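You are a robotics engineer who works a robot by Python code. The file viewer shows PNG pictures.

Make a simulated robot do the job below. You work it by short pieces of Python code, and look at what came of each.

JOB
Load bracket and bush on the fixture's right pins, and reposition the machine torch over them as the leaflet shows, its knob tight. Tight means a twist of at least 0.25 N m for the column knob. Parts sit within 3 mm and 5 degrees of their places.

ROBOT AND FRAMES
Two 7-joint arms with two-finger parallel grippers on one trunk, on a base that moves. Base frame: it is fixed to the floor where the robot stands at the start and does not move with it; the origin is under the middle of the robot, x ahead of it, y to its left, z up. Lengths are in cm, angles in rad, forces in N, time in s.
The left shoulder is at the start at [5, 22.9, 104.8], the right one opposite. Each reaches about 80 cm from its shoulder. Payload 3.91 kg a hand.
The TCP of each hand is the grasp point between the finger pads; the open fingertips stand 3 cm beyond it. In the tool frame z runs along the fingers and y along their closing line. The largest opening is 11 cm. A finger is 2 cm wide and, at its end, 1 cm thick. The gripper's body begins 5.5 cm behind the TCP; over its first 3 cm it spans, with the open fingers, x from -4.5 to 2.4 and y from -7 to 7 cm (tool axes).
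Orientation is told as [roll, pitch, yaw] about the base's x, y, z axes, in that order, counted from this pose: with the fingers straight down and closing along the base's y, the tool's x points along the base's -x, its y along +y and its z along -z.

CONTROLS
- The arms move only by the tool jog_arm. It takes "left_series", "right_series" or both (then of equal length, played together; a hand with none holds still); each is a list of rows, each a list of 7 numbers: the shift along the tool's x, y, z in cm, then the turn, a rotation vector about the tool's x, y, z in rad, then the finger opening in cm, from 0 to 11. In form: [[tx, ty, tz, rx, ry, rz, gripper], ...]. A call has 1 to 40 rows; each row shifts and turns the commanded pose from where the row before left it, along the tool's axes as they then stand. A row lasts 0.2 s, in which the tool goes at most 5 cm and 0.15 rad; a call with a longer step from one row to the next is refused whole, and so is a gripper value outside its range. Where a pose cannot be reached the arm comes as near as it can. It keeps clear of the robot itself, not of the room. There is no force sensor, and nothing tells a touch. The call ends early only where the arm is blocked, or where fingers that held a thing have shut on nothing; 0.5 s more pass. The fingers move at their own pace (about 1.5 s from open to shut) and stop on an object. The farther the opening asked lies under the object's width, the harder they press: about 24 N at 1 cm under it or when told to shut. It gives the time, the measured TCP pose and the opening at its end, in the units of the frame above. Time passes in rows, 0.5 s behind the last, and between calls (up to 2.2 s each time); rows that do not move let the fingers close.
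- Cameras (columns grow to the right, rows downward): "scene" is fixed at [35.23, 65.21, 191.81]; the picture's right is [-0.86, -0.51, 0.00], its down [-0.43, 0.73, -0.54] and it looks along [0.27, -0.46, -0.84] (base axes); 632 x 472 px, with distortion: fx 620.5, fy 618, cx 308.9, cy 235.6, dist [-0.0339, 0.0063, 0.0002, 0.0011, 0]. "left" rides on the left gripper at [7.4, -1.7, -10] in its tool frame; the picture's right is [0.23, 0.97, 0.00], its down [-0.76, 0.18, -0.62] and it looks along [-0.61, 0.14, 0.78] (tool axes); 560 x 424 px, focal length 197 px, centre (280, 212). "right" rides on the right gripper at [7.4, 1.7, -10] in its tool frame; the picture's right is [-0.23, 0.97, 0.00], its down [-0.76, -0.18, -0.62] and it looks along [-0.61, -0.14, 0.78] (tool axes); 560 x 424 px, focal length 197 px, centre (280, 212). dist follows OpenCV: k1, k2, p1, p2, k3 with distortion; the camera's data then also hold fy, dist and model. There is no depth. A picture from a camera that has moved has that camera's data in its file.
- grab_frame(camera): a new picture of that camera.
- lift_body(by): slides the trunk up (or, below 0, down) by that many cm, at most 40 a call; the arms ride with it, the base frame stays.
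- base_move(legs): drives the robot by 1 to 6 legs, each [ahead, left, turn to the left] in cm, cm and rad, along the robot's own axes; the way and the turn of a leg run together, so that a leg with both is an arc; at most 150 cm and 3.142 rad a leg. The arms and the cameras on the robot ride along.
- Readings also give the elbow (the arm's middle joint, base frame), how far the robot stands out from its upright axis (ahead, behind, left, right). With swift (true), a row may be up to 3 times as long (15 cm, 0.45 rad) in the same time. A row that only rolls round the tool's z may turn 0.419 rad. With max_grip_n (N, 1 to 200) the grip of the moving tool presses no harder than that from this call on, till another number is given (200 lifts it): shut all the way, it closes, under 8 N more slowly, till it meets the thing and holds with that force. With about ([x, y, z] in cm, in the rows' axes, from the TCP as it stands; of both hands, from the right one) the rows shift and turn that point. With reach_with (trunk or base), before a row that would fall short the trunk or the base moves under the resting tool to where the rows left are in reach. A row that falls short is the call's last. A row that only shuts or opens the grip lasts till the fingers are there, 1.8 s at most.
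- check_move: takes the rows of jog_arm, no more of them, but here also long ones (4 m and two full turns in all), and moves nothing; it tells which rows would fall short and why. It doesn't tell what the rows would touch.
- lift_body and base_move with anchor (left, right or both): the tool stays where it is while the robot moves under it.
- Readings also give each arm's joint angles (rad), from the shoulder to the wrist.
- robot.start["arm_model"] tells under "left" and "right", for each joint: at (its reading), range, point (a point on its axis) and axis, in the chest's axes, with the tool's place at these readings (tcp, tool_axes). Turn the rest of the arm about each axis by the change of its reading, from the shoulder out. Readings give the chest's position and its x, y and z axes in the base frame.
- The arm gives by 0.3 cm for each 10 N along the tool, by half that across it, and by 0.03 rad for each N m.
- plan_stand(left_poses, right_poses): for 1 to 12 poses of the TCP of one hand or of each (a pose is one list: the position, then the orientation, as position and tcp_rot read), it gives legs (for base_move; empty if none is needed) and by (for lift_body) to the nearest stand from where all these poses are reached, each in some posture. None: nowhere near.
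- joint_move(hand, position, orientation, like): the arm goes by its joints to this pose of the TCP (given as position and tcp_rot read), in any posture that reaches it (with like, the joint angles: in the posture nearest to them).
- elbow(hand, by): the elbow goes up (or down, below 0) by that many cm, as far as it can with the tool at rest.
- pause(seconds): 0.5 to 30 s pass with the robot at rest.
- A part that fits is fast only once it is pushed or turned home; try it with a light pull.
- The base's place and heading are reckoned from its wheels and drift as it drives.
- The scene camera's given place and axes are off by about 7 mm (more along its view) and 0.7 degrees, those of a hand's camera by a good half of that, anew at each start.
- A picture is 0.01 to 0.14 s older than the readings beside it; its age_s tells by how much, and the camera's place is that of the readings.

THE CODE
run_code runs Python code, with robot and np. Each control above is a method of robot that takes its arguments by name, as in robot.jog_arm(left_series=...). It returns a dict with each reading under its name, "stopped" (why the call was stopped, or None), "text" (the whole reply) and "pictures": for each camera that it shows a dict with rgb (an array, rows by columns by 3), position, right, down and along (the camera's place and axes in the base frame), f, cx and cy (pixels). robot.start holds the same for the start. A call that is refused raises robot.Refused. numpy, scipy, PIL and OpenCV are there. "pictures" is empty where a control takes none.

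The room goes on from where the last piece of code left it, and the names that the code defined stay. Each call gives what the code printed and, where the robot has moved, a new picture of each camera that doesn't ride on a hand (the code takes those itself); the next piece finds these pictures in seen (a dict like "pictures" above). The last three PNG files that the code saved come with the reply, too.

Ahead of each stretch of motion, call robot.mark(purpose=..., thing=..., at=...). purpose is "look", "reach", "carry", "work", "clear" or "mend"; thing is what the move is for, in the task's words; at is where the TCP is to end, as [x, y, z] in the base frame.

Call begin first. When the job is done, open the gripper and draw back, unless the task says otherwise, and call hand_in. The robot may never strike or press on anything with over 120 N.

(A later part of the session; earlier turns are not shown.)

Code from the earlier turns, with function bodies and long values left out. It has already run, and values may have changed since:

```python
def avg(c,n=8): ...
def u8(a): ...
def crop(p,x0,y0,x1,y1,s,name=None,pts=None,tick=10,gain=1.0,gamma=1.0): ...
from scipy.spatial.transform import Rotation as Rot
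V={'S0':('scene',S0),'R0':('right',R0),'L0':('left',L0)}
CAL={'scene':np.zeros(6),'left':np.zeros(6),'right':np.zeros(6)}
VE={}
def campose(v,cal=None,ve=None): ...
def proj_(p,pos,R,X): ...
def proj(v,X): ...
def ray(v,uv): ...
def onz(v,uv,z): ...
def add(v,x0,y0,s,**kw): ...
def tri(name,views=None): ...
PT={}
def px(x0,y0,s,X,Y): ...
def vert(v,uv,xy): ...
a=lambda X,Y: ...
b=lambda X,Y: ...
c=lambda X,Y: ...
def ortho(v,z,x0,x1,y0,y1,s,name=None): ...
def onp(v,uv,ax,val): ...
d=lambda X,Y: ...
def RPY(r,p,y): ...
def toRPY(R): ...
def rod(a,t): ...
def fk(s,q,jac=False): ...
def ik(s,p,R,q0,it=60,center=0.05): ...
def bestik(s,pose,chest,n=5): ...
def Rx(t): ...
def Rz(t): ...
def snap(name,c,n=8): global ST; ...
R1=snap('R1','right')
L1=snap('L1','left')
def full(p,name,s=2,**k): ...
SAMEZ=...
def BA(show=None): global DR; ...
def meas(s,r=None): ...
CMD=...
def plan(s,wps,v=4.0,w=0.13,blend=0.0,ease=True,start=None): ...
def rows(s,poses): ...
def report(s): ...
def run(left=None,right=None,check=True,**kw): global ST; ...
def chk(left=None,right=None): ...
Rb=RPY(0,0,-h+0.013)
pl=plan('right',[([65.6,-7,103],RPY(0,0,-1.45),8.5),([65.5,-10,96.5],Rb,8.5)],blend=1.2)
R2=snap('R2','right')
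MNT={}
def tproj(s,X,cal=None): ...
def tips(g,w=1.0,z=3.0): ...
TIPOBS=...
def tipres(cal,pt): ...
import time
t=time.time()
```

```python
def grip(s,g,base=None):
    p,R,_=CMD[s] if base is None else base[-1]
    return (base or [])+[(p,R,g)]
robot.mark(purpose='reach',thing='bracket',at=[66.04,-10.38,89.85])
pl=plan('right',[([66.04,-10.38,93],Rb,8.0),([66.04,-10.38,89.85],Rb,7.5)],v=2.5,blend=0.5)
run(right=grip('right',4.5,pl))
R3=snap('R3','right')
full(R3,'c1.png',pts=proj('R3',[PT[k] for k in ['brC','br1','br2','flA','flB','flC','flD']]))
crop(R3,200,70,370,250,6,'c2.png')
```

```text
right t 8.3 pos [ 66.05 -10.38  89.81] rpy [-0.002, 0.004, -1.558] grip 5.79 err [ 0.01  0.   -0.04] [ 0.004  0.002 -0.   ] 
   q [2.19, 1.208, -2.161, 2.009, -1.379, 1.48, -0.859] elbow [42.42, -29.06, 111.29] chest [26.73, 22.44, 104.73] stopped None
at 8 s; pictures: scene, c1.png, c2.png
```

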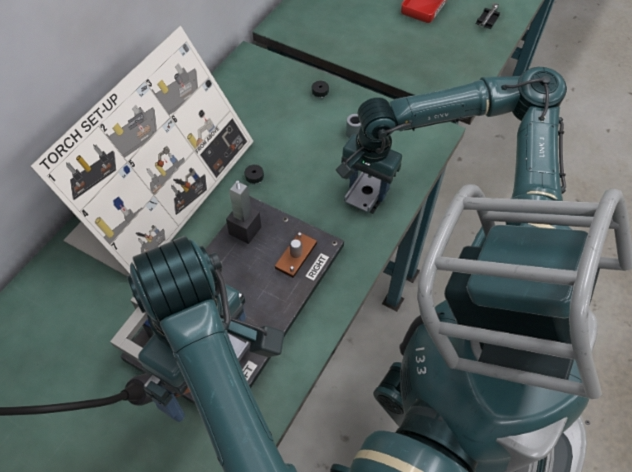

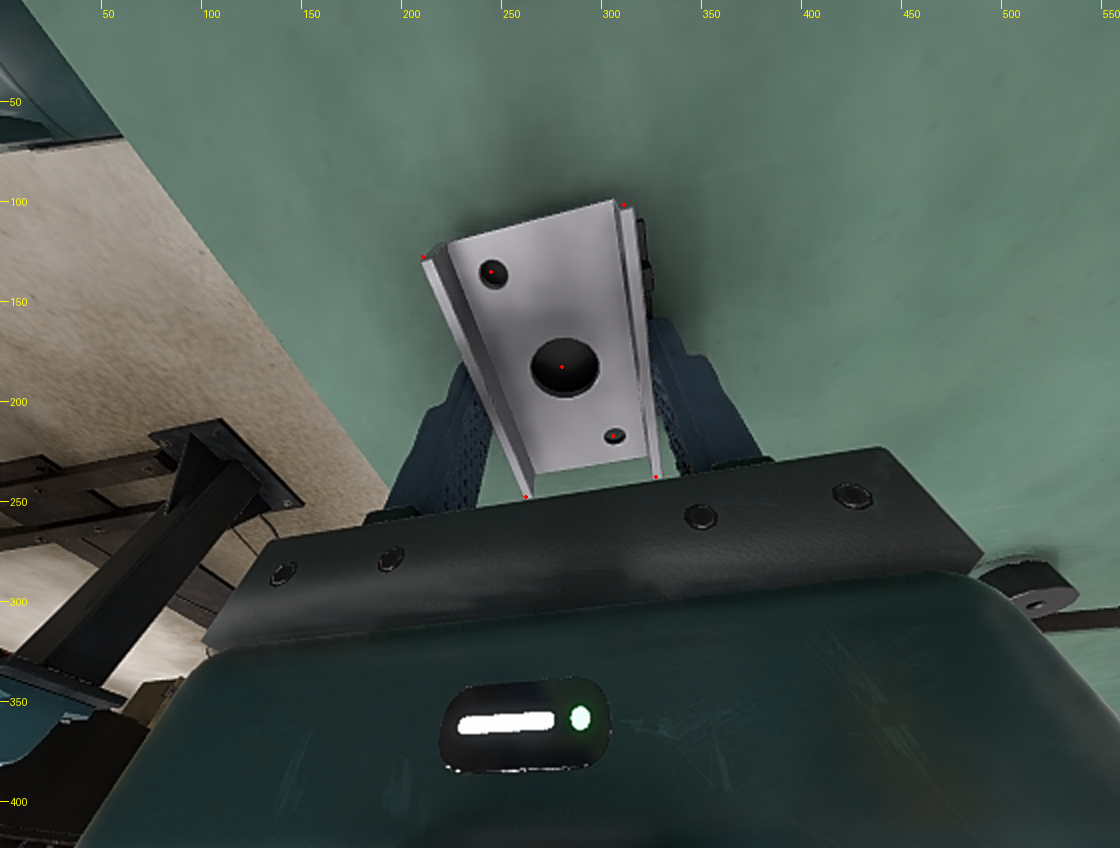

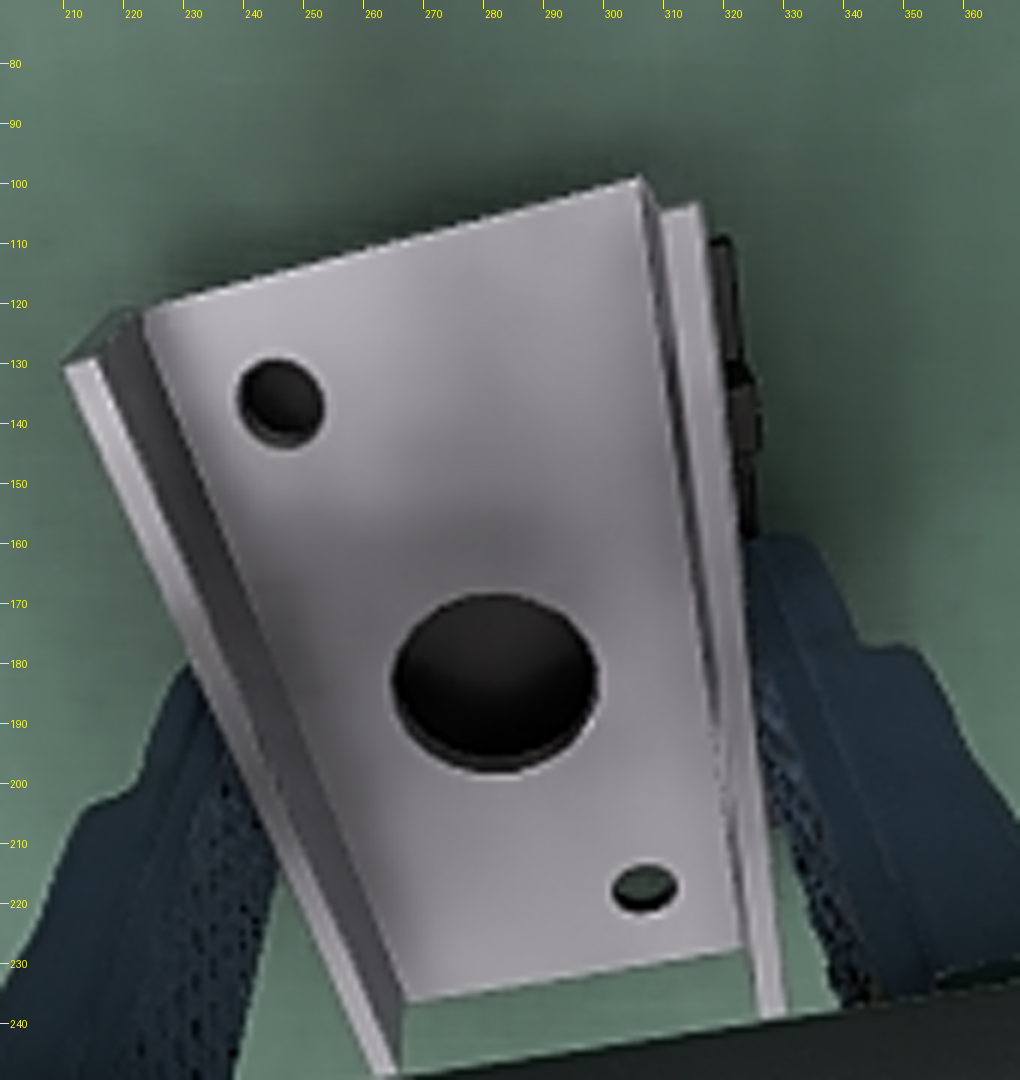

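```python
robot.mark(purpose='carry',thing='bracket',at=[70.26,11.8,96.0])
pl=plan('right',[([66.04,-10.38,98.2],),([70.26,11.8,98.2],),([70.26,11.8,96.0],)],v=3.5,blend=0.5)
run(right=pl)
R4=snap('R4','right')
full(R4,'c1.png',pts=proj('R4',[PT[k] for k in PT if k[:2] not in('br','fl')]))
crop(R4,200,70,370,250,6,'c2.png')
```

```text
right t 11.1 pos [70.23 11.82 95.99] rpy [0.0, 0.004, -1.558] grip 5.79 err [-0.03  0.02 -0.01] [ 0.004  0.    -0.   ] 
   q [2.131, 0.515, -1.957, 1.768, -1.108, 1.401, -0.468] elbow [55.65, -13.94, 119.42] chest [26.63, 22.4, 104.96] stopped None
at 11 s; pictures: scene, c1.png, c2.png
```

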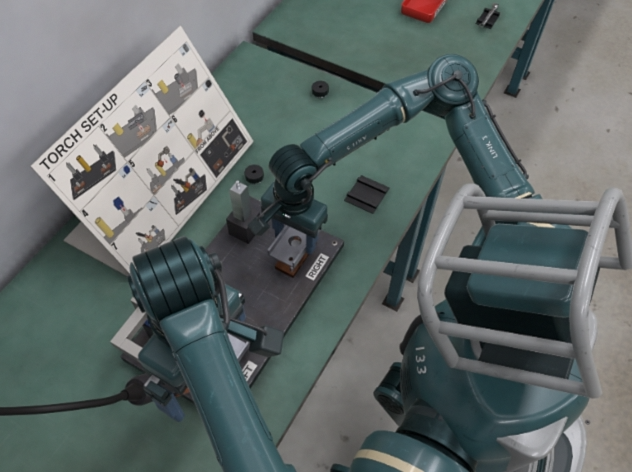

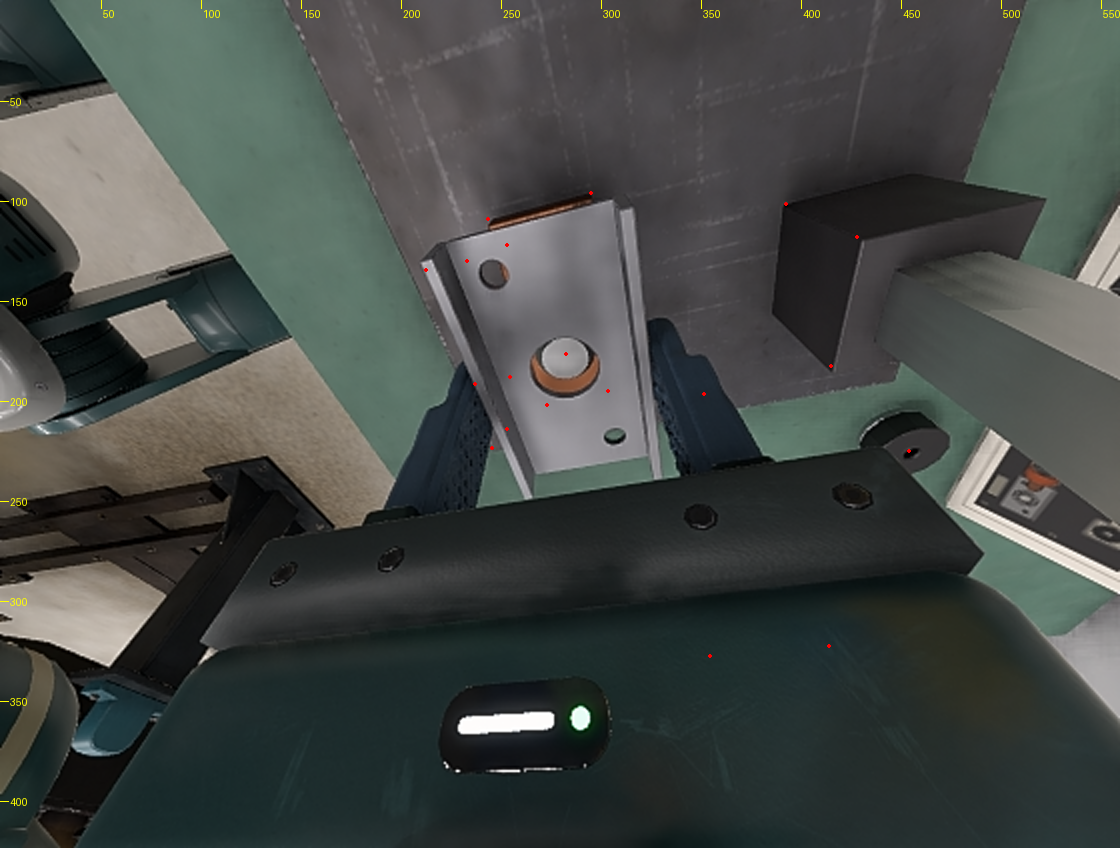

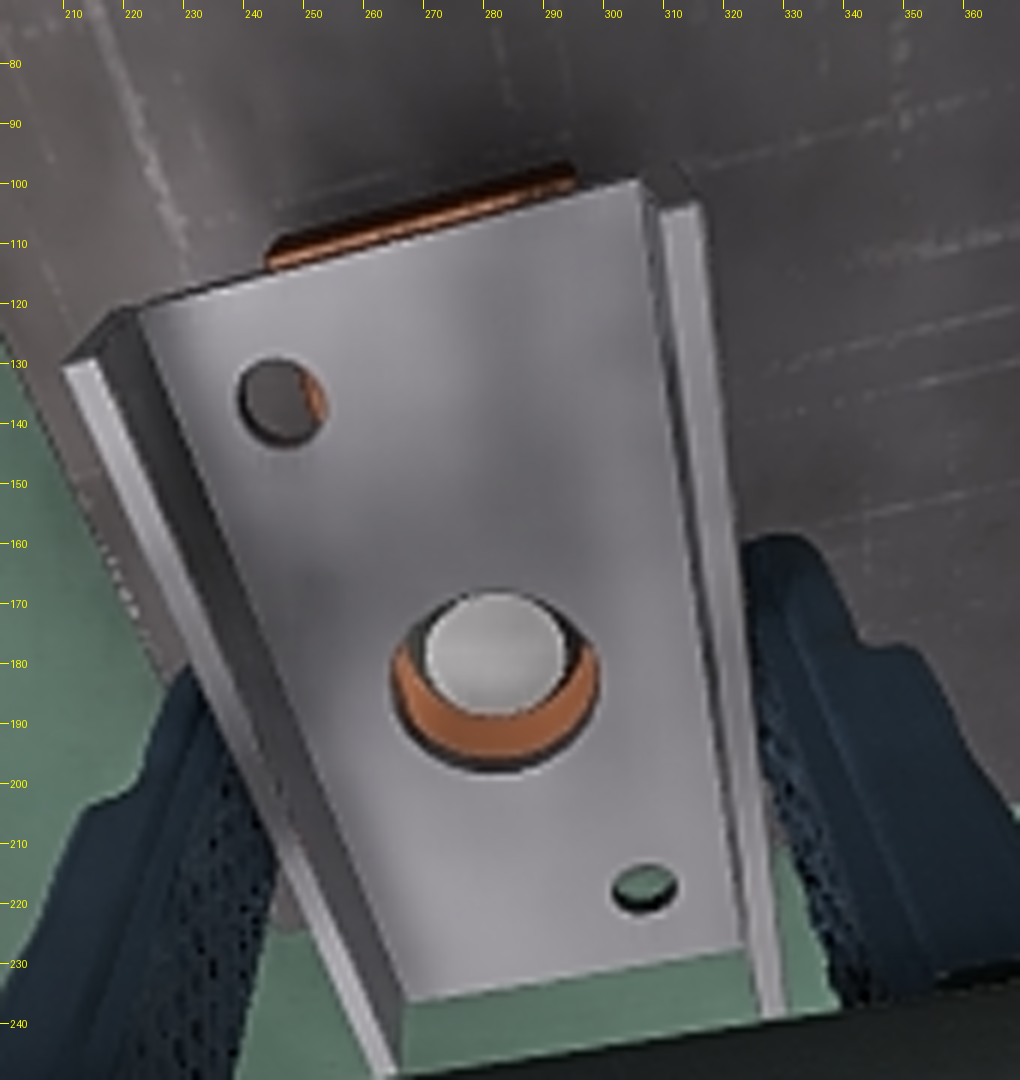

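```python
crop(R4,370,70,560,300,5,'c1.png',gamma=0.7)
L2=snap('L2','left')
crop(L2,30,50,160,200,7,'c2.png')
crop(R3,470,260,560,330,10,'c3.png',gamma=0.7)
```

```text
at 11 s; pictures: c1.png, c2.png, c3.png
```

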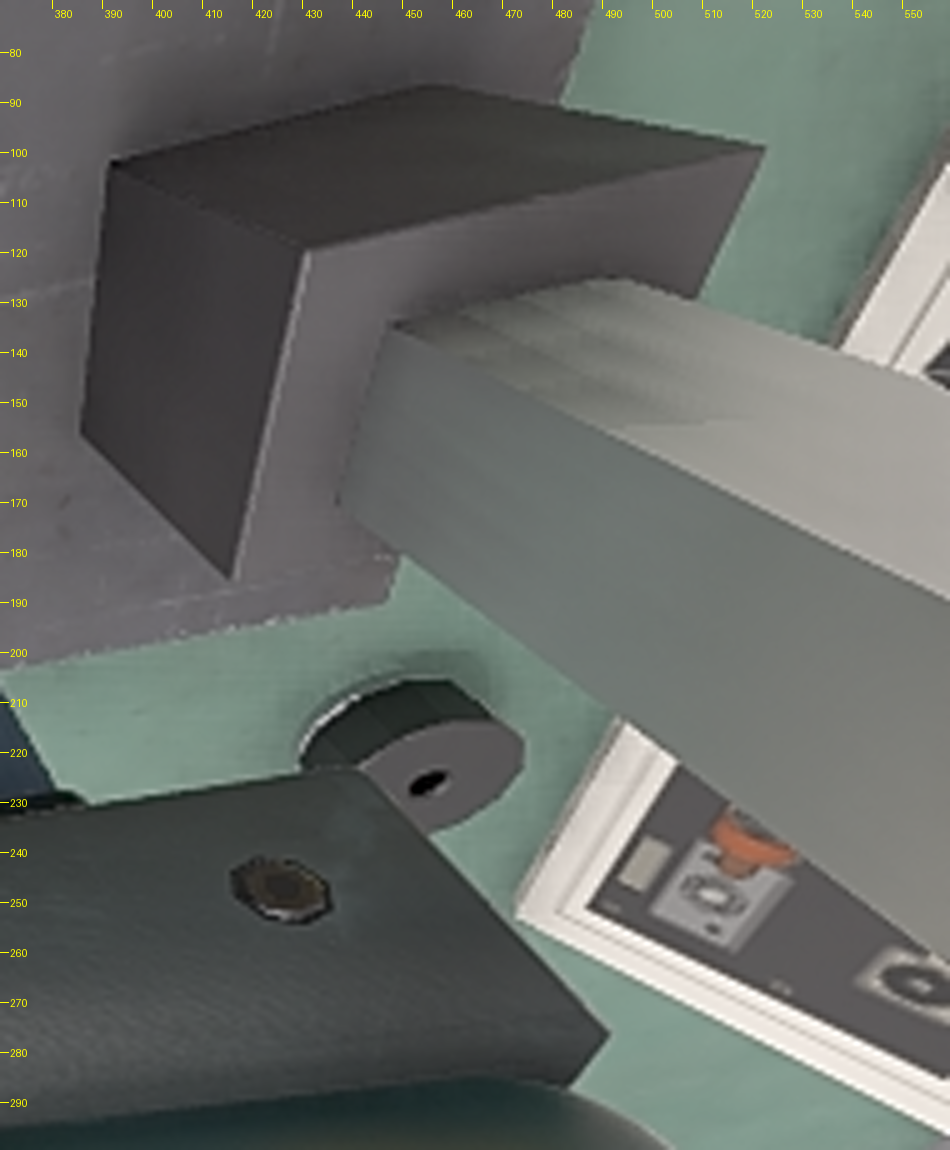

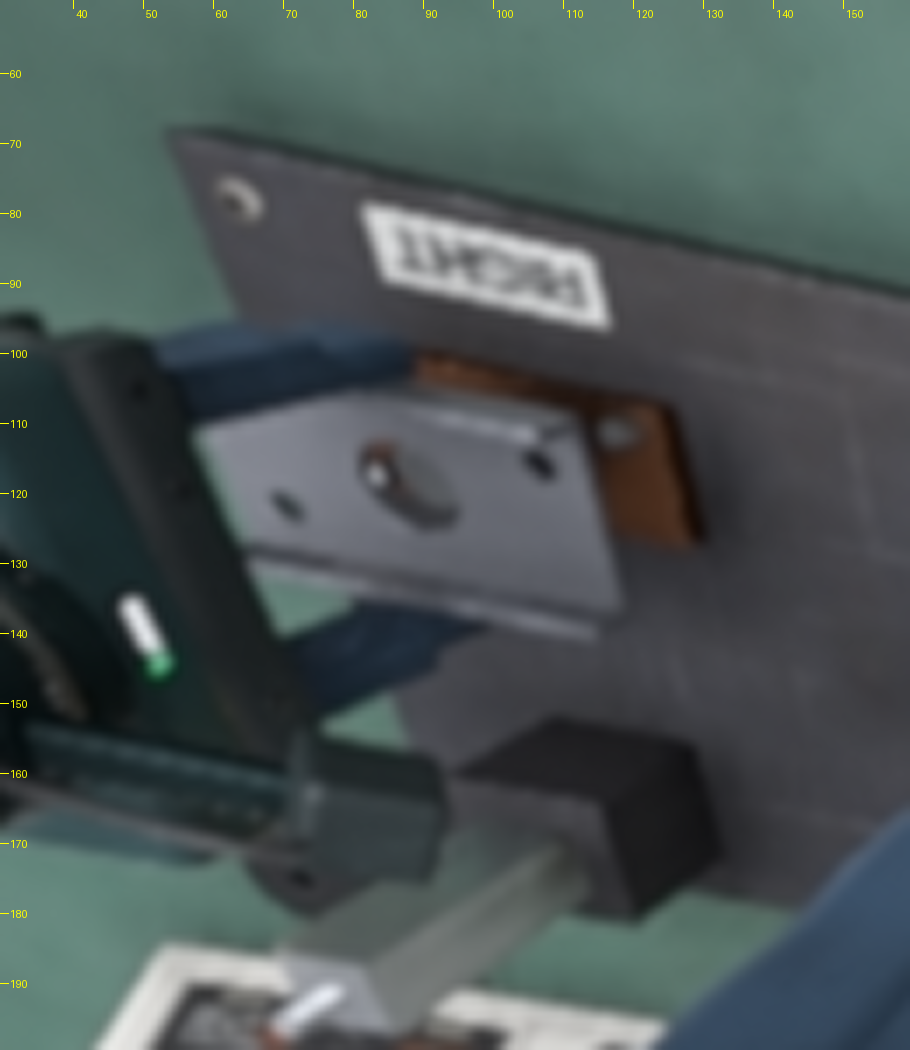

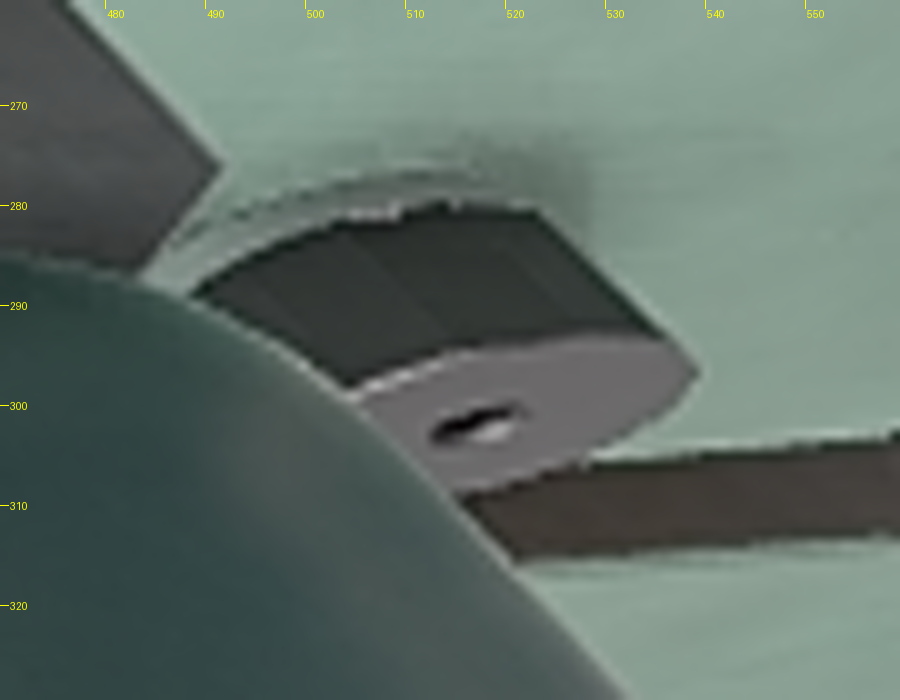

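```python
add('R4',200,70,6,pinR=(495,654),padR_FL=(265,257),padR_BL=(574,177))
add('R4',370,70,5,pedR_FLb=(108,160),pedR_FLt=(306,250),pedR_FRt=(233,581),pedR_BLt=(767,146),pedR_FRb=(78,432),colR_FLb=(391,324),colR_FRb=(337,505),colR_BLb=(617,275),knobA=(427,783))
add('S0',215,160,9,pedR_BLt=(103,535),pedR_FRb=(416,607),colR_FLb=(262,560))
add('R1',100,80,7,pedR_FRb=(1004,593),pedR_BLt=(1159,749))
add('L1',45,60,5,pedR_BLt=(380,608),pedR_FRb=(322,463))
add('R3',470,260,10,knobB=(478,425))
BA(show=['pinR','pR1','pR2','padR_FL','padR_FR','padR_BL','brC','br1','br2','knobA','knobB','bush']+[k for k in ['pedR_FLb','pedR_FLt','pedR_FRt','pedR_BLt','pedR_FRb','colR_FLb','colR_FL','colR_FR']])
def tray(s,uv):
    d=CAL[s]; t,R=MNT[s]; o=t+R@d[:3]; v=R@Rot.from_rotvec(d[3:]).as_matrix()@np.array([(uv[0]+.5-280)/196.9,(uv[1]+.5-212)/196.9,1]); return o,v/np.linalg.norm(v)
def tonz(s,uv,z):
    o,d=tray(s,uv); return o+d*(z-o[2])/d[2]
def toolpose(v):
    s=V[v][0]; pos,R=campose(v); d=CAL[s]; t,Rm=MNT[s]; Rt=R@(Rm@Rot.from_rotvec(d[3:]).as_matrix()).T
    return pos-Rt@(t+Rm@d[:3]),Rt
def circ(P):
    P=np.array(P)[:,:2]; A=np.c_[2*P,np.ones(len(P))]; s=np.linalg.lstsq(A,(P**2).sum(1),rcond=None)[0]; return s[:2],np.sqrt(s[2]+s[:2]@s[:2])
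zt=89.83-PT['brC'][2]; print(zt)
tp,tR=toolpose('R4'); print(tp,toRPY(tR),VE['R4'])
for n,us in dict(c=[(391,682),(600,682),(495,591),(495,774)],h2=[(237,402),(327,404),(280,357),(284,450)],h1=[(611,890),(678,886),(646,863),(643,914)]).items():
    cc,rr=circ([tonz('right',px(200,70,6,*u),zt) for u in us]); print(n,cc,2*rr,tp+tR@np.r_[cc,zt])
cc,rr=circ([onz('R4',px(200,70,6,*u),PT['pinR'][2]) for u in [(425,655),(566,655),(495,592),(495,717)]]);print('pin',cc,2*rr)
```

```text
{'scene': array([-0.664,  0.309, -0.214,  0.018,  0.   , -0.008]), 'left': array([ 0.037,  0.192,  0.37 ,  0.005, -0.001, -0.001]), 'right': array([-0.079, -0.017,  0.182, -0.006, -0.007, -0.002])} [-0.048 -0.012  0.003] 
 sd [0.033 0.056 0.093 0.002 0.002 0.002 0.033 0.053 0.092 0.002 0.002 0.002]
pinR [70.302 11.74  92.191] sd [0.047 0.066 0.142] {}
pR1 [71.668  8.133 89.94 ] sd [0.065 0.079 0.155] {}
pR2 [68.852 15.557 89.938] sd [0.062 0.067 0.154] {}
padR_FR [68.307  7.082 88.678] sd [0.06  0.077 0.144] {}
padR_FL [68.168 16.305 88.675] sd [0.049 0.054 0.142] {'L1': [-1.0, 0.1]}
padR_BL [72.308 16.337 88.677] sd [0.051 0.056 0.144] {}
bush [ 77.001 -24.818  89.935] sd [0.131 0.233 0.248] {}
brC [ 66.07  -10.361  87.325] sd [0.054 0.09  0.163] {}
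br1 [ 67.426 -13.96   87.332] sd [0.058 0.108 0.163] {}
br2 [64.612 -6.589 87.336] sd [0.051 0.072 0.161] {}
knobB [ 90.377 -32.044  87.807] sd [0.176 0.246 0.185] {}
colR_FL [ 81.434  12.879 101.451] sd [0.12  0.121 0.201] {}
colR_FR [ 81.453  10.577 101.453] sd [0.123 0.115 0.205] {}
pedR_FLb [79.94  14.255 87.665] sd [0.086 0.082 0.156] {'L1': [0.9, -0.6]}
pedR_FLt [79.987 14.202 92.975] sd [0.214 0.153 0.36 ] {}
pedR_FRt [79.82   9.751 93.383] sd [0.244 0.28  0.41 ] {}
knobA [89.514 -2.05  87.487] sd [0.195 0.243 0.266] {}
pedR_BLt [84.408 14.419 93.358] sd [0.202 0.106 0.236] {}
pedR_FRb [79.989  9.524 87.636] sd [0.265 0.315 0.582] {}
colR_FLb [81.328 12.987 92.873] sd [0.212 0.158 0.322] {}
2.5050744032829044
[70.346 11.905 95.889] [-0.     0.005 -1.558] [ 0.016  0.085 -0.024  0.    -0.    -0.   ]
c [ 0.03  -0.002] 2.540798360487661 [70.342 11.948 93.384]
h2 [ 3.822 -1.398] 0.9379179097819992 [68.897 15.722 93.404]
h1 [-3.568  1.29 ] 0.9251634599046936 [71.68   8.367 93.365]
pin [70.293 11.706] 1.8382010278114245
at 11 s; pictures: none, as the robot has not moved
```

```python
robot.mark(purpose='carry',thing='bracket',at=[70.225,11.6,91.55])
pl=plan('right',[([70.225,11.6,95.3],),([70.225,11.6,91.55],)],v=0.8,blend=0.3)
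run(right=pl)
R5=snap('R5','right')
crop(R5,200,70,370,250,6,'c2.png')
full(R5,'c1.png',pts=proj('R5',[PT[k] for k in PT if k[:2] not in('br','fl')]))
```

```text
right t 13.0 pos [70.33 11.68 91.88] rpy [0.0, 0.004, -1.558] grip 5.79 err [0.105 0.08  0.33 ] [ 0.004  0.    -0.   ] 
   q [2.08, 0.513, -2.014, 1.803, -1.169, 1.314, -0.449] elbow [56.42, -14.08, 117.64] chest [26.63, 22.48, 104.67] stopped None
at 13 s; pictures: scene, c2.png, c1.png
```

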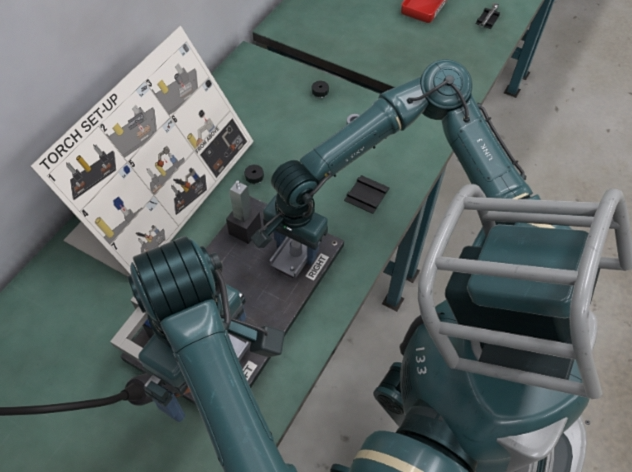

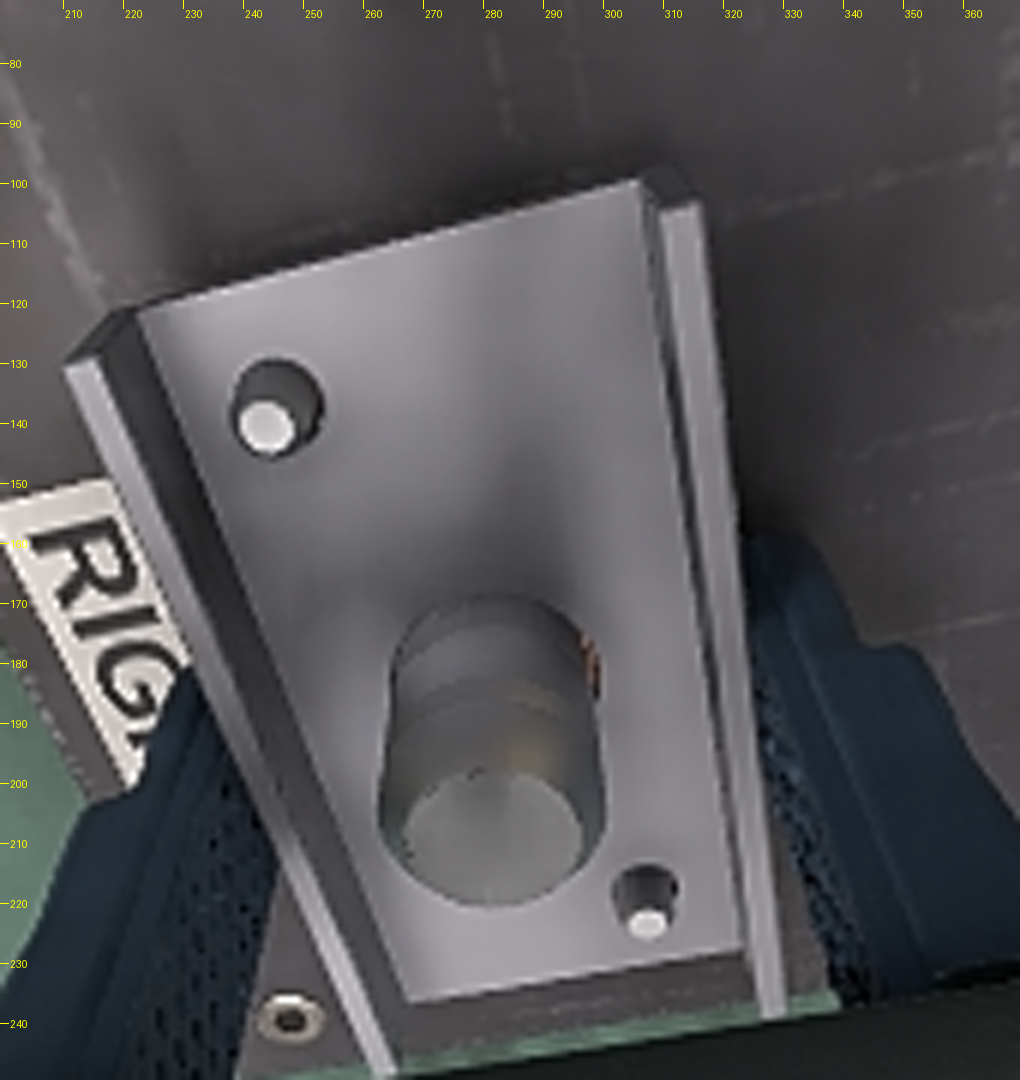

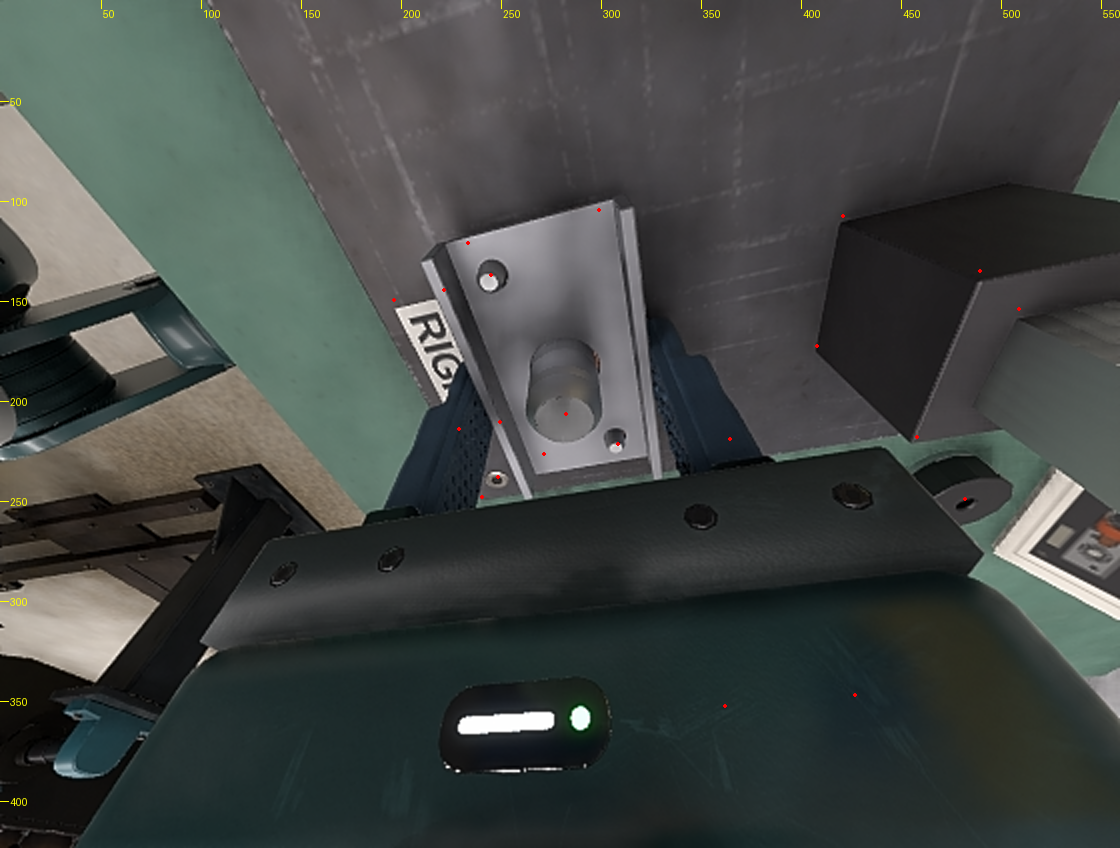

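```python
robot.mark(purpose='clear',thing='bracket',at=[70.2,11.6,91.8])
p,R,g=CMD['right']
run(right=[(p+[0,0,0.25],R,5.5),(p+[0,0,0.25],R,7.3)])
robot.mark(purpose='reach',thing='bush',at=[77.0,-24.8,95.5])
Rbu=RPY(0,0,-0.9)
pl=plan('right',[([70.22,11.6,100],),([77,-24.8,99.5],Rbu,6.5),([77,-24.8,95.5],)],v=4,blend=0.5)
run(right=pl)
R6=snap('R6','right')
crop(R5,370,70,560,300,5,'c3.png',gamma=0.7)
crop(R6,220,110,340,230,8,'c2.png')
full(R6,'c1.png',pts=proj('R6',[PT[k] for k in PT if k[:2] in('bu','kn')]))
```

```text
right t 13.7 pos [70.39 11.73 91.75] rpy [0.0, 0.004, -1.558] grip 7.27 err [ 0.165  0.13  -0.05 ] [ 0.004  0.    -0.   ] 
   q [2.079, 0.513, -2.014, 1.805, -1.171, 1.312, -0.447] elbow [56.49, -14.15, 117.35] chest [26.65, 22.48, 104.65] stopped None
right t 17.2 pos [ 77.03 -24.92  95.27] rpy [-0.003, -0.001, -0.9] grip 6.67 err [ 0.03 -0.12 -0.23] [-0.003  0.002 -0.   ] 
   q [2.061, 1.049, -2.025, 1.218, -1.342, 1.634, -2.122] elbow [47.02, -26.55, 112.09] chest [26.67, 22.46, 104.77] stopped None
at 17 s; pictures: scene, c3.png, c2.png, c1.png
```

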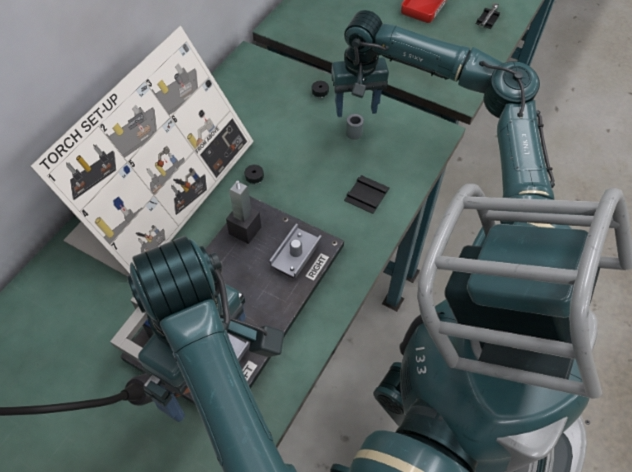

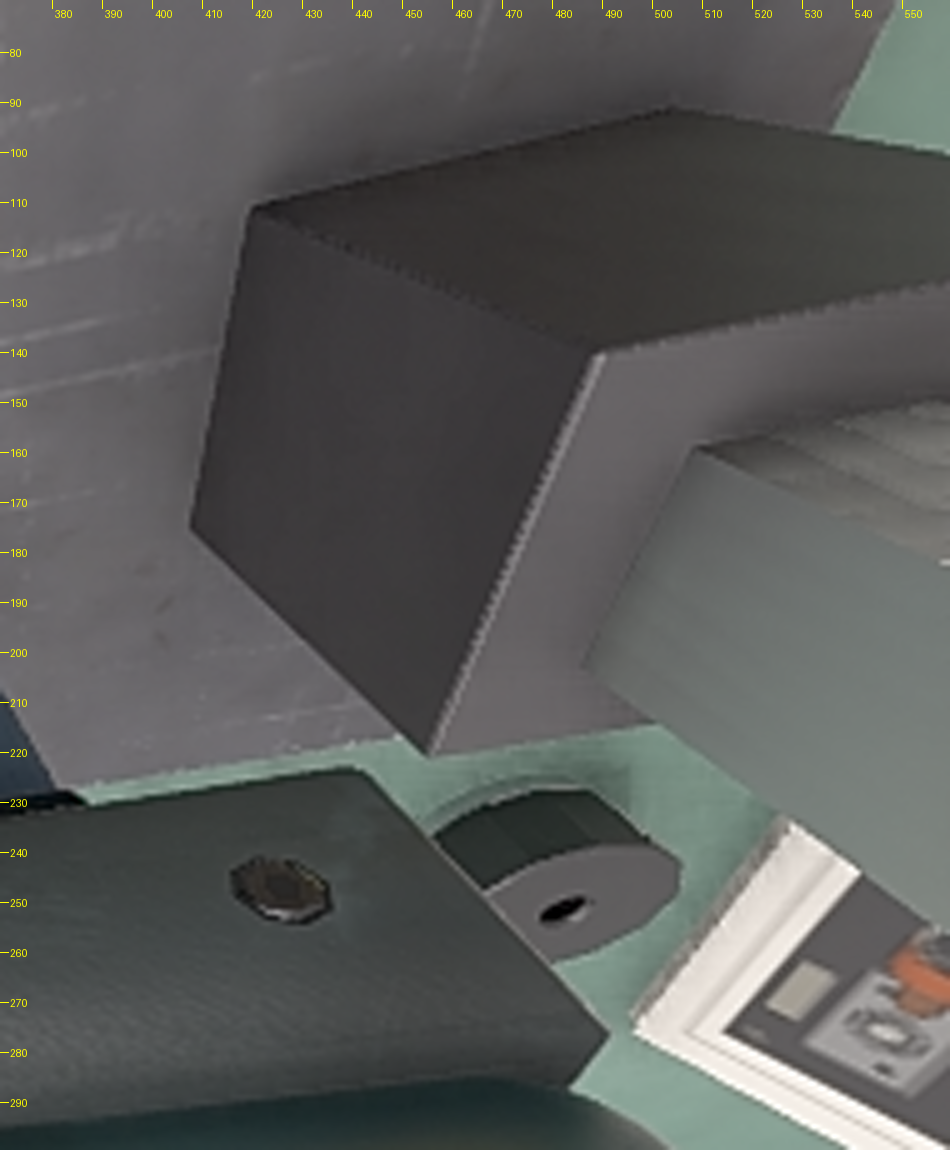

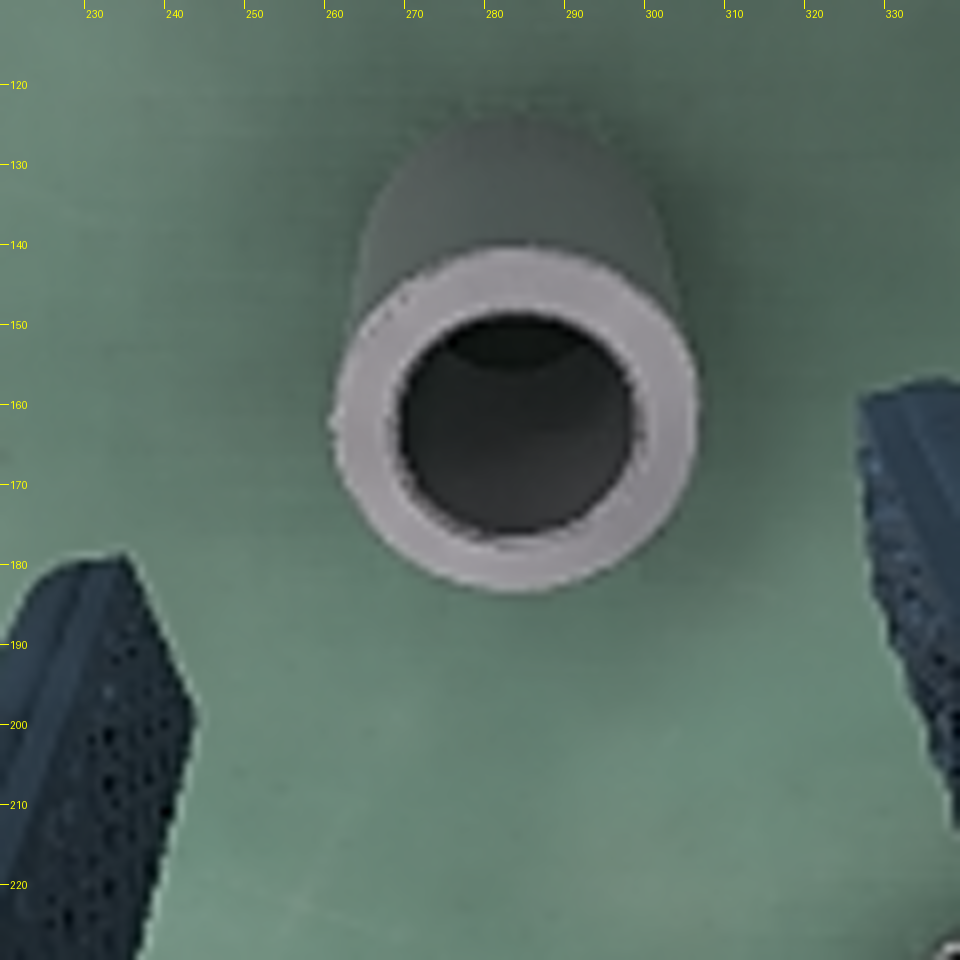

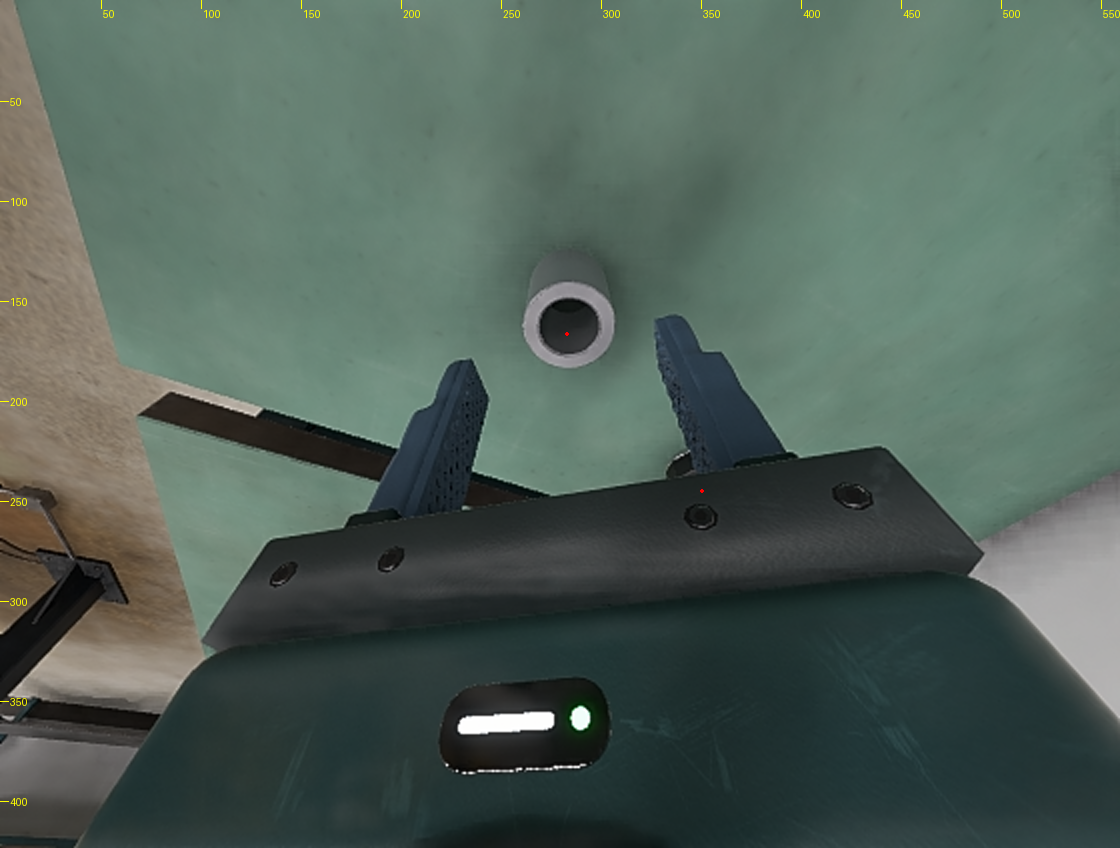

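```python
def fuse(v):
    s,p=V[v]
    if s=='scene' or p.get('fused'): return
    st=p.get('st',robot.start); tp,tR=meas(s,st); t,Rm=MNT[s]
    p['raw']=np.array(p['position']); p['position']=(p['raw']+tp+tR@t)/2; p['fused']=True
    Rc=(np.array([p['right'],p['down'],p['along']]).T+tR@Rm)/2; p['right'],p['down'],p['along']=Rc.T
    print(v,'cam-tcp diff',p['raw']-tp-tR@t)
for v in V: fuse(v)
_snap=snap
def snap(name,c,n=8):
    p=_snap(name,c,n); fuse(name); return p
add('R5',200,70,6,pinR=(493,839),pR1=(647,924),pR2=(267,428),scrFR=(291,1019),lbR_c=(107,477))
add('R5',370,70,5,pedR_FLb=(250,207),pedR_FLt=(601,352),pedR_FRt=(429,757),pedR_FRb=(188,527),colR_FLb=(696,446),colR_FRb=(583,665),knobA=(563,910))
add('R6',220,110,8,bush=(516,426))
TIPOBS.append(('right',6.67,[px(220,110,8,*u) for u in [(126,553),(198,715),(857,397),(874,591)]]))
SAMEZ+= [['pedR_FLt','pedR_FRt','pedR_BLt','colR_FLb','colR_FRb','colR_BLb'],['pedR_FLb','pedR_FRb']]
BA(show=['pinR','pR1','pR2','padR_FL','knobA','knobB','bush','pedR_FLb','pedR_FLt','pedR_FRt','pedR_BLt','pedR_FRb','colR_FLb','colR_FRb','colR_FL','colR_FR'])
print({k:v for k,v in VE.items()})
zb=PT['bush'][2]
for us in ([(332,420),(699,415),(516,245),(516,594)],[(395,425),(640,423),(516,310),(516,541)]):
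    cc,rr=circ([onz('R6',px(220,110,8,*u),zb) for u in us]);print(cc,2*rr)
print(toolpose('R6')[0])
```

```text
R0 cam-tcp diff [-0.05  -0.07   0.158]
L0 cam-tcp diff [ 0.01 -0.    0.02]
R1 cam-tcp diff [-0.053  0.135  0.088]
L1 cam-tcp diff [ 0.093  0.035 -0.1  ]
R2 cam-tcp diff [-0.024 -0.029 -0.106]
R3 cam-tcp diff [ 0.074 -0.111 -0.006]
R4 cam-tcp diff [ 0.104 -0.011 -0.069]
L2 cam-tcp diff [ 0.083  0.025 -0.11 ]
R5 cam-tcp diff [-0.086 -0.121 -0.029]
R6 cam-tcp diff [-0.129  0.11   0.153]
{'scene': array([-0.608,  0.086, -0.007,  0.016, -0.   , -0.01 ]), 'left': array([ 0.01 ,  0.204,  0.324,  0.005,  0.   , -0.001]), 'right': array([-0.114,  0.004,  0.083, -0.006, -0.005, -0.002])} [ 0.113 -0.156  0.004] 
 sd [0.033 0.055 0.092 0.002 0.002 0.001 0.027 0.05  0.091 0.002 0.002 0.001]
pinR [70.261 11.769 92.386] sd [0.035 0.058 0.121] {}
pR1 [71.607  8.195 90.145] sd [0.04  0.064 0.122] {}
pR2 [68.806 15.556 90.144] sd [0.04  0.048 0.122] {}
padR_FL [68.126 16.319 88.874] sd [0.042 0.049 0.128] {'L1': [-0.9, 0.2]}
bush [ 76.873 -24.374  90.338] sd [0.066 0.112 0.187] {'L0': [1.0, 0.6]}
knobB [ 90.322 -31.88   87.945] sd [0.16  0.229 0.182] {}
colR_FL [ 81.347  12.92  101.619] sd [0.114 0.114 0.192] {}
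colR_FR [ 81.366  10.629 101.621] sd [0.117 0.109 0.195] {}
pedR_FLb [79.833 14.308 87.95 ] sd [0.066 0.062 0.135] {}
pedR_FLt [79.793 14.321 93.396] sd [0.08  0.068 0.138] {}
pedR_FRt [79.865  9.655 93.397] sd [0.081 0.099 0.138] {}
knobA [89.214 -1.691 87.992] sd [0.143 0.177 0.186] {}
pedR_BLt [84.473 14.404 93.398] sd [0.109 0.072 0.138] {'L1': [0.3, 1.0]}
pedR_FRb [79.872  9.628 87.949] sd [0.072 0.083 0.141] {}
colR_FLb [81.017 13.181 93.383] sd [0.084 0.071 0.137] {}
colR_FRb [81.036 10.68  93.391] sd [0.087 0.089 0.138] {}
{'L0': array([ 0.051, -0.059, -0.001,  0.   , -0.001,  0.005]), 'R0': array([ 0.072, -0.013,  0.016,  0.001,  0.   ,  0.004]), 'L1': array([-0.037, -0.05 ,  0.021, -0.   ,  0.001, -0.001]), 'R1': array([ 0.016, -0.041, -0.014, -0.001, -0.   ,  0.001]), 'R2': array([ 0.006,  0.029, -0.005,  0.   , -0.   , -0.   ]), 'R3': array([-0.007, -0.005, -0.001, -0.   ,  0.   , -0.   ]), 'R4': array([ 0.013,  0.057, -0.006,  0.   , -0.   , -0.   ]), 'R5': array([ 0.012,  0.047, -0.021,  0.   , -0.   , -0.   ]), 'R6': array([-0.007, -0.033,  0.012, -0.   ,  0.   , -0.   ])}
[ 76.9   -24.432] 3.776492589202906
[ 76.912 -24.408] 2.5138282175925952
[ 76.967 -24.89   95.355]
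at 17 s; pictures: none, as the robot has not moved
```

```python
robot.mark(purpose='reach',thing='bush',at=[76.89,-24.38,90.9])
pl=plan('right',[([76.89,-24.38,93.5],Rbu,6.0),([76.89,-24.38,90.9],Rbu,5.5)],v=2.5,blend=0.3)
run(right=grip('right',2.5,pl))
R7=snap('R7','right')
crop(R7,220,130,340,250,8,'c2.png')
```

```text
right t 18.9 pos [ 76.95 -24.38  90.76] rpy [-0.003, -0.001, -0.9] grip 3.73 err [ 0.06  0.   -0.14] [-0.003  0.002 -0.   ] 
   q [1.979, 1.073, -2.032, 1.276, -1.363, 1.534, -2.091] elbow [47.0, -26.74, 110.45] chest [26.67, 22.46, 104.77] stopped None
R7 cam-tcp diff [-0.039 -0.03   0.103]
at 19 s; pictures: scene, c2.png
```

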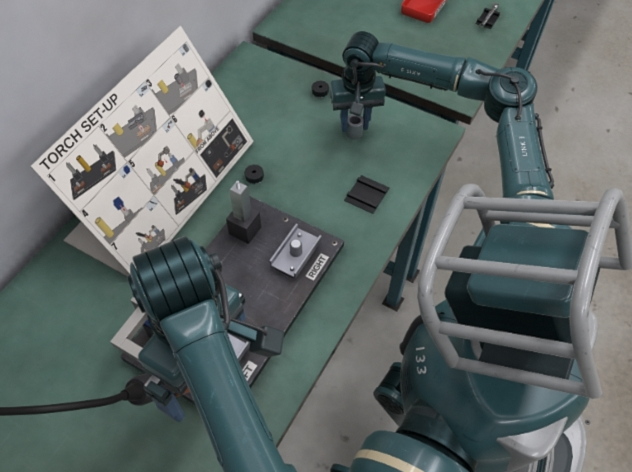

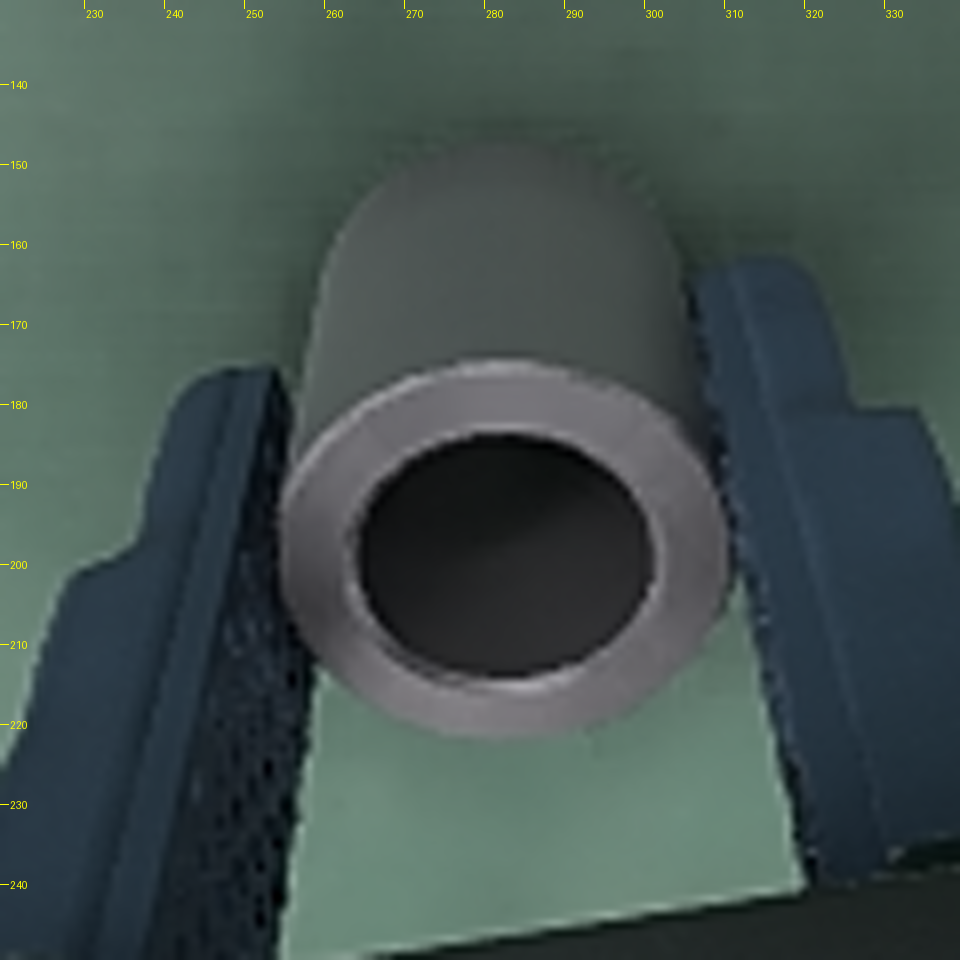

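```python
for zt in (0.3,0.5,0.7):
  for us in ([(277,552),(731,548),(505,357),(506,742)],[(352,558),(658,556),(505,431),(506,683)]):
    cc,rr=circ([tonz('right',px(220,130,8,*u),zt) for u in us]); print(zt,cc,2*rr)
print([tonz('right',px(220,130,8,505,140),z) for z in (4.8,5,5.2)])
robot.mark(purpose='carry',thing='bush',at=[70.26,11.75,98.5])
Rb0=RPY(0,0,0)
pl=plan('right',[([76.89,-24.38,99.8],),([70.26,11.75,100.8],Rb0),([70.26,11.75,98.5],)],v=4,blend=0.5)
run(right=pl)
R8=snap('R8','right')
crop(R8,200,90,370,250,6,'c2.png')
full(R8,'c1.png',pts=proj('R8',[PT[k] for k in PT if k[:2] not in('br','fl')]))
```

```text
0.3 [0.13  0.027] 3.69406886387319
0.3 [0.157 0.043] 2.4564685337324064
0.5 [-0.011 -0.003] 3.766027506586432
0.5 [0.017 0.013] 2.5043193313403944
0.7 [-0.151 -0.033] 3.8379861492996734
0.7 [-0.123 -0.017] 2.552170128948384
[array([1.855, 0.457, 4.8  ]), array([1.781, 0.441, 5.   ]), array([1.706, 0.426, 5.2  ])]
right t 20.3 pos [ 76.24 -20.32  99.72] rpy [0.004, 0.001, -0.797] grip 2.47 err [  5.98 -32.07   1.22] [ 0.004 -0.001 -0.797] 
   q [2.147, 1.021, -1.993, 1.319, -1.307, 1.716, -2.089] elbow [46.74, -25.84, 113.98] chest [26.68, 22.45, 104.76] stopped stopped in row 5 (right hand): the held thing left the tool; the commanded pose is now the measured one
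time: 20.3
left_position: [59.1, 48.58, 125.95]
left_tcp_rot: [0.0, 0.0, -0.002]
left_grip_width: 10.98
left_joint angles: [-0.115, 2.534, 0.77, 1.428, -0.567, 2.009, -2.578]
left_elbow: [36.21, 61.83, 130.57]
right_position: [76.24, -20.32, 99.72]
right_tcp_rot: [0.004, 0.001, -0.797]
right_grip_width: 2.47
right_joint angles: [2.147, 1.021, -1.993, 1.319, -1.307, 1.716, -2.089]
right_elbow: [46.74, -25.84, 113.98]
right joints allow a turn about the tool's z of: [5.061, -0.873]
trunk travel left (down, up): [-26.8, 23.5]
robot x, y, heading: [26.68, 22.55, -0.002]
stands out: [55.2, 29.5, 46.8, 54.9]
chest position: [26.68, 22.45, 104.76]
chest axes: [[1.0, -0.0018, 0.0], [0.0018, 1.0, 0.0001], [0.0, -0.0001, 1.0]]
stopped in row 5 (right hand): the held thing left the tool; the commanded pose is now the measured one
R8 cam-tcp diff [-0.094 -0.078  0.136]
at 20 s; pictures: scene, c2.png, c1.png
```

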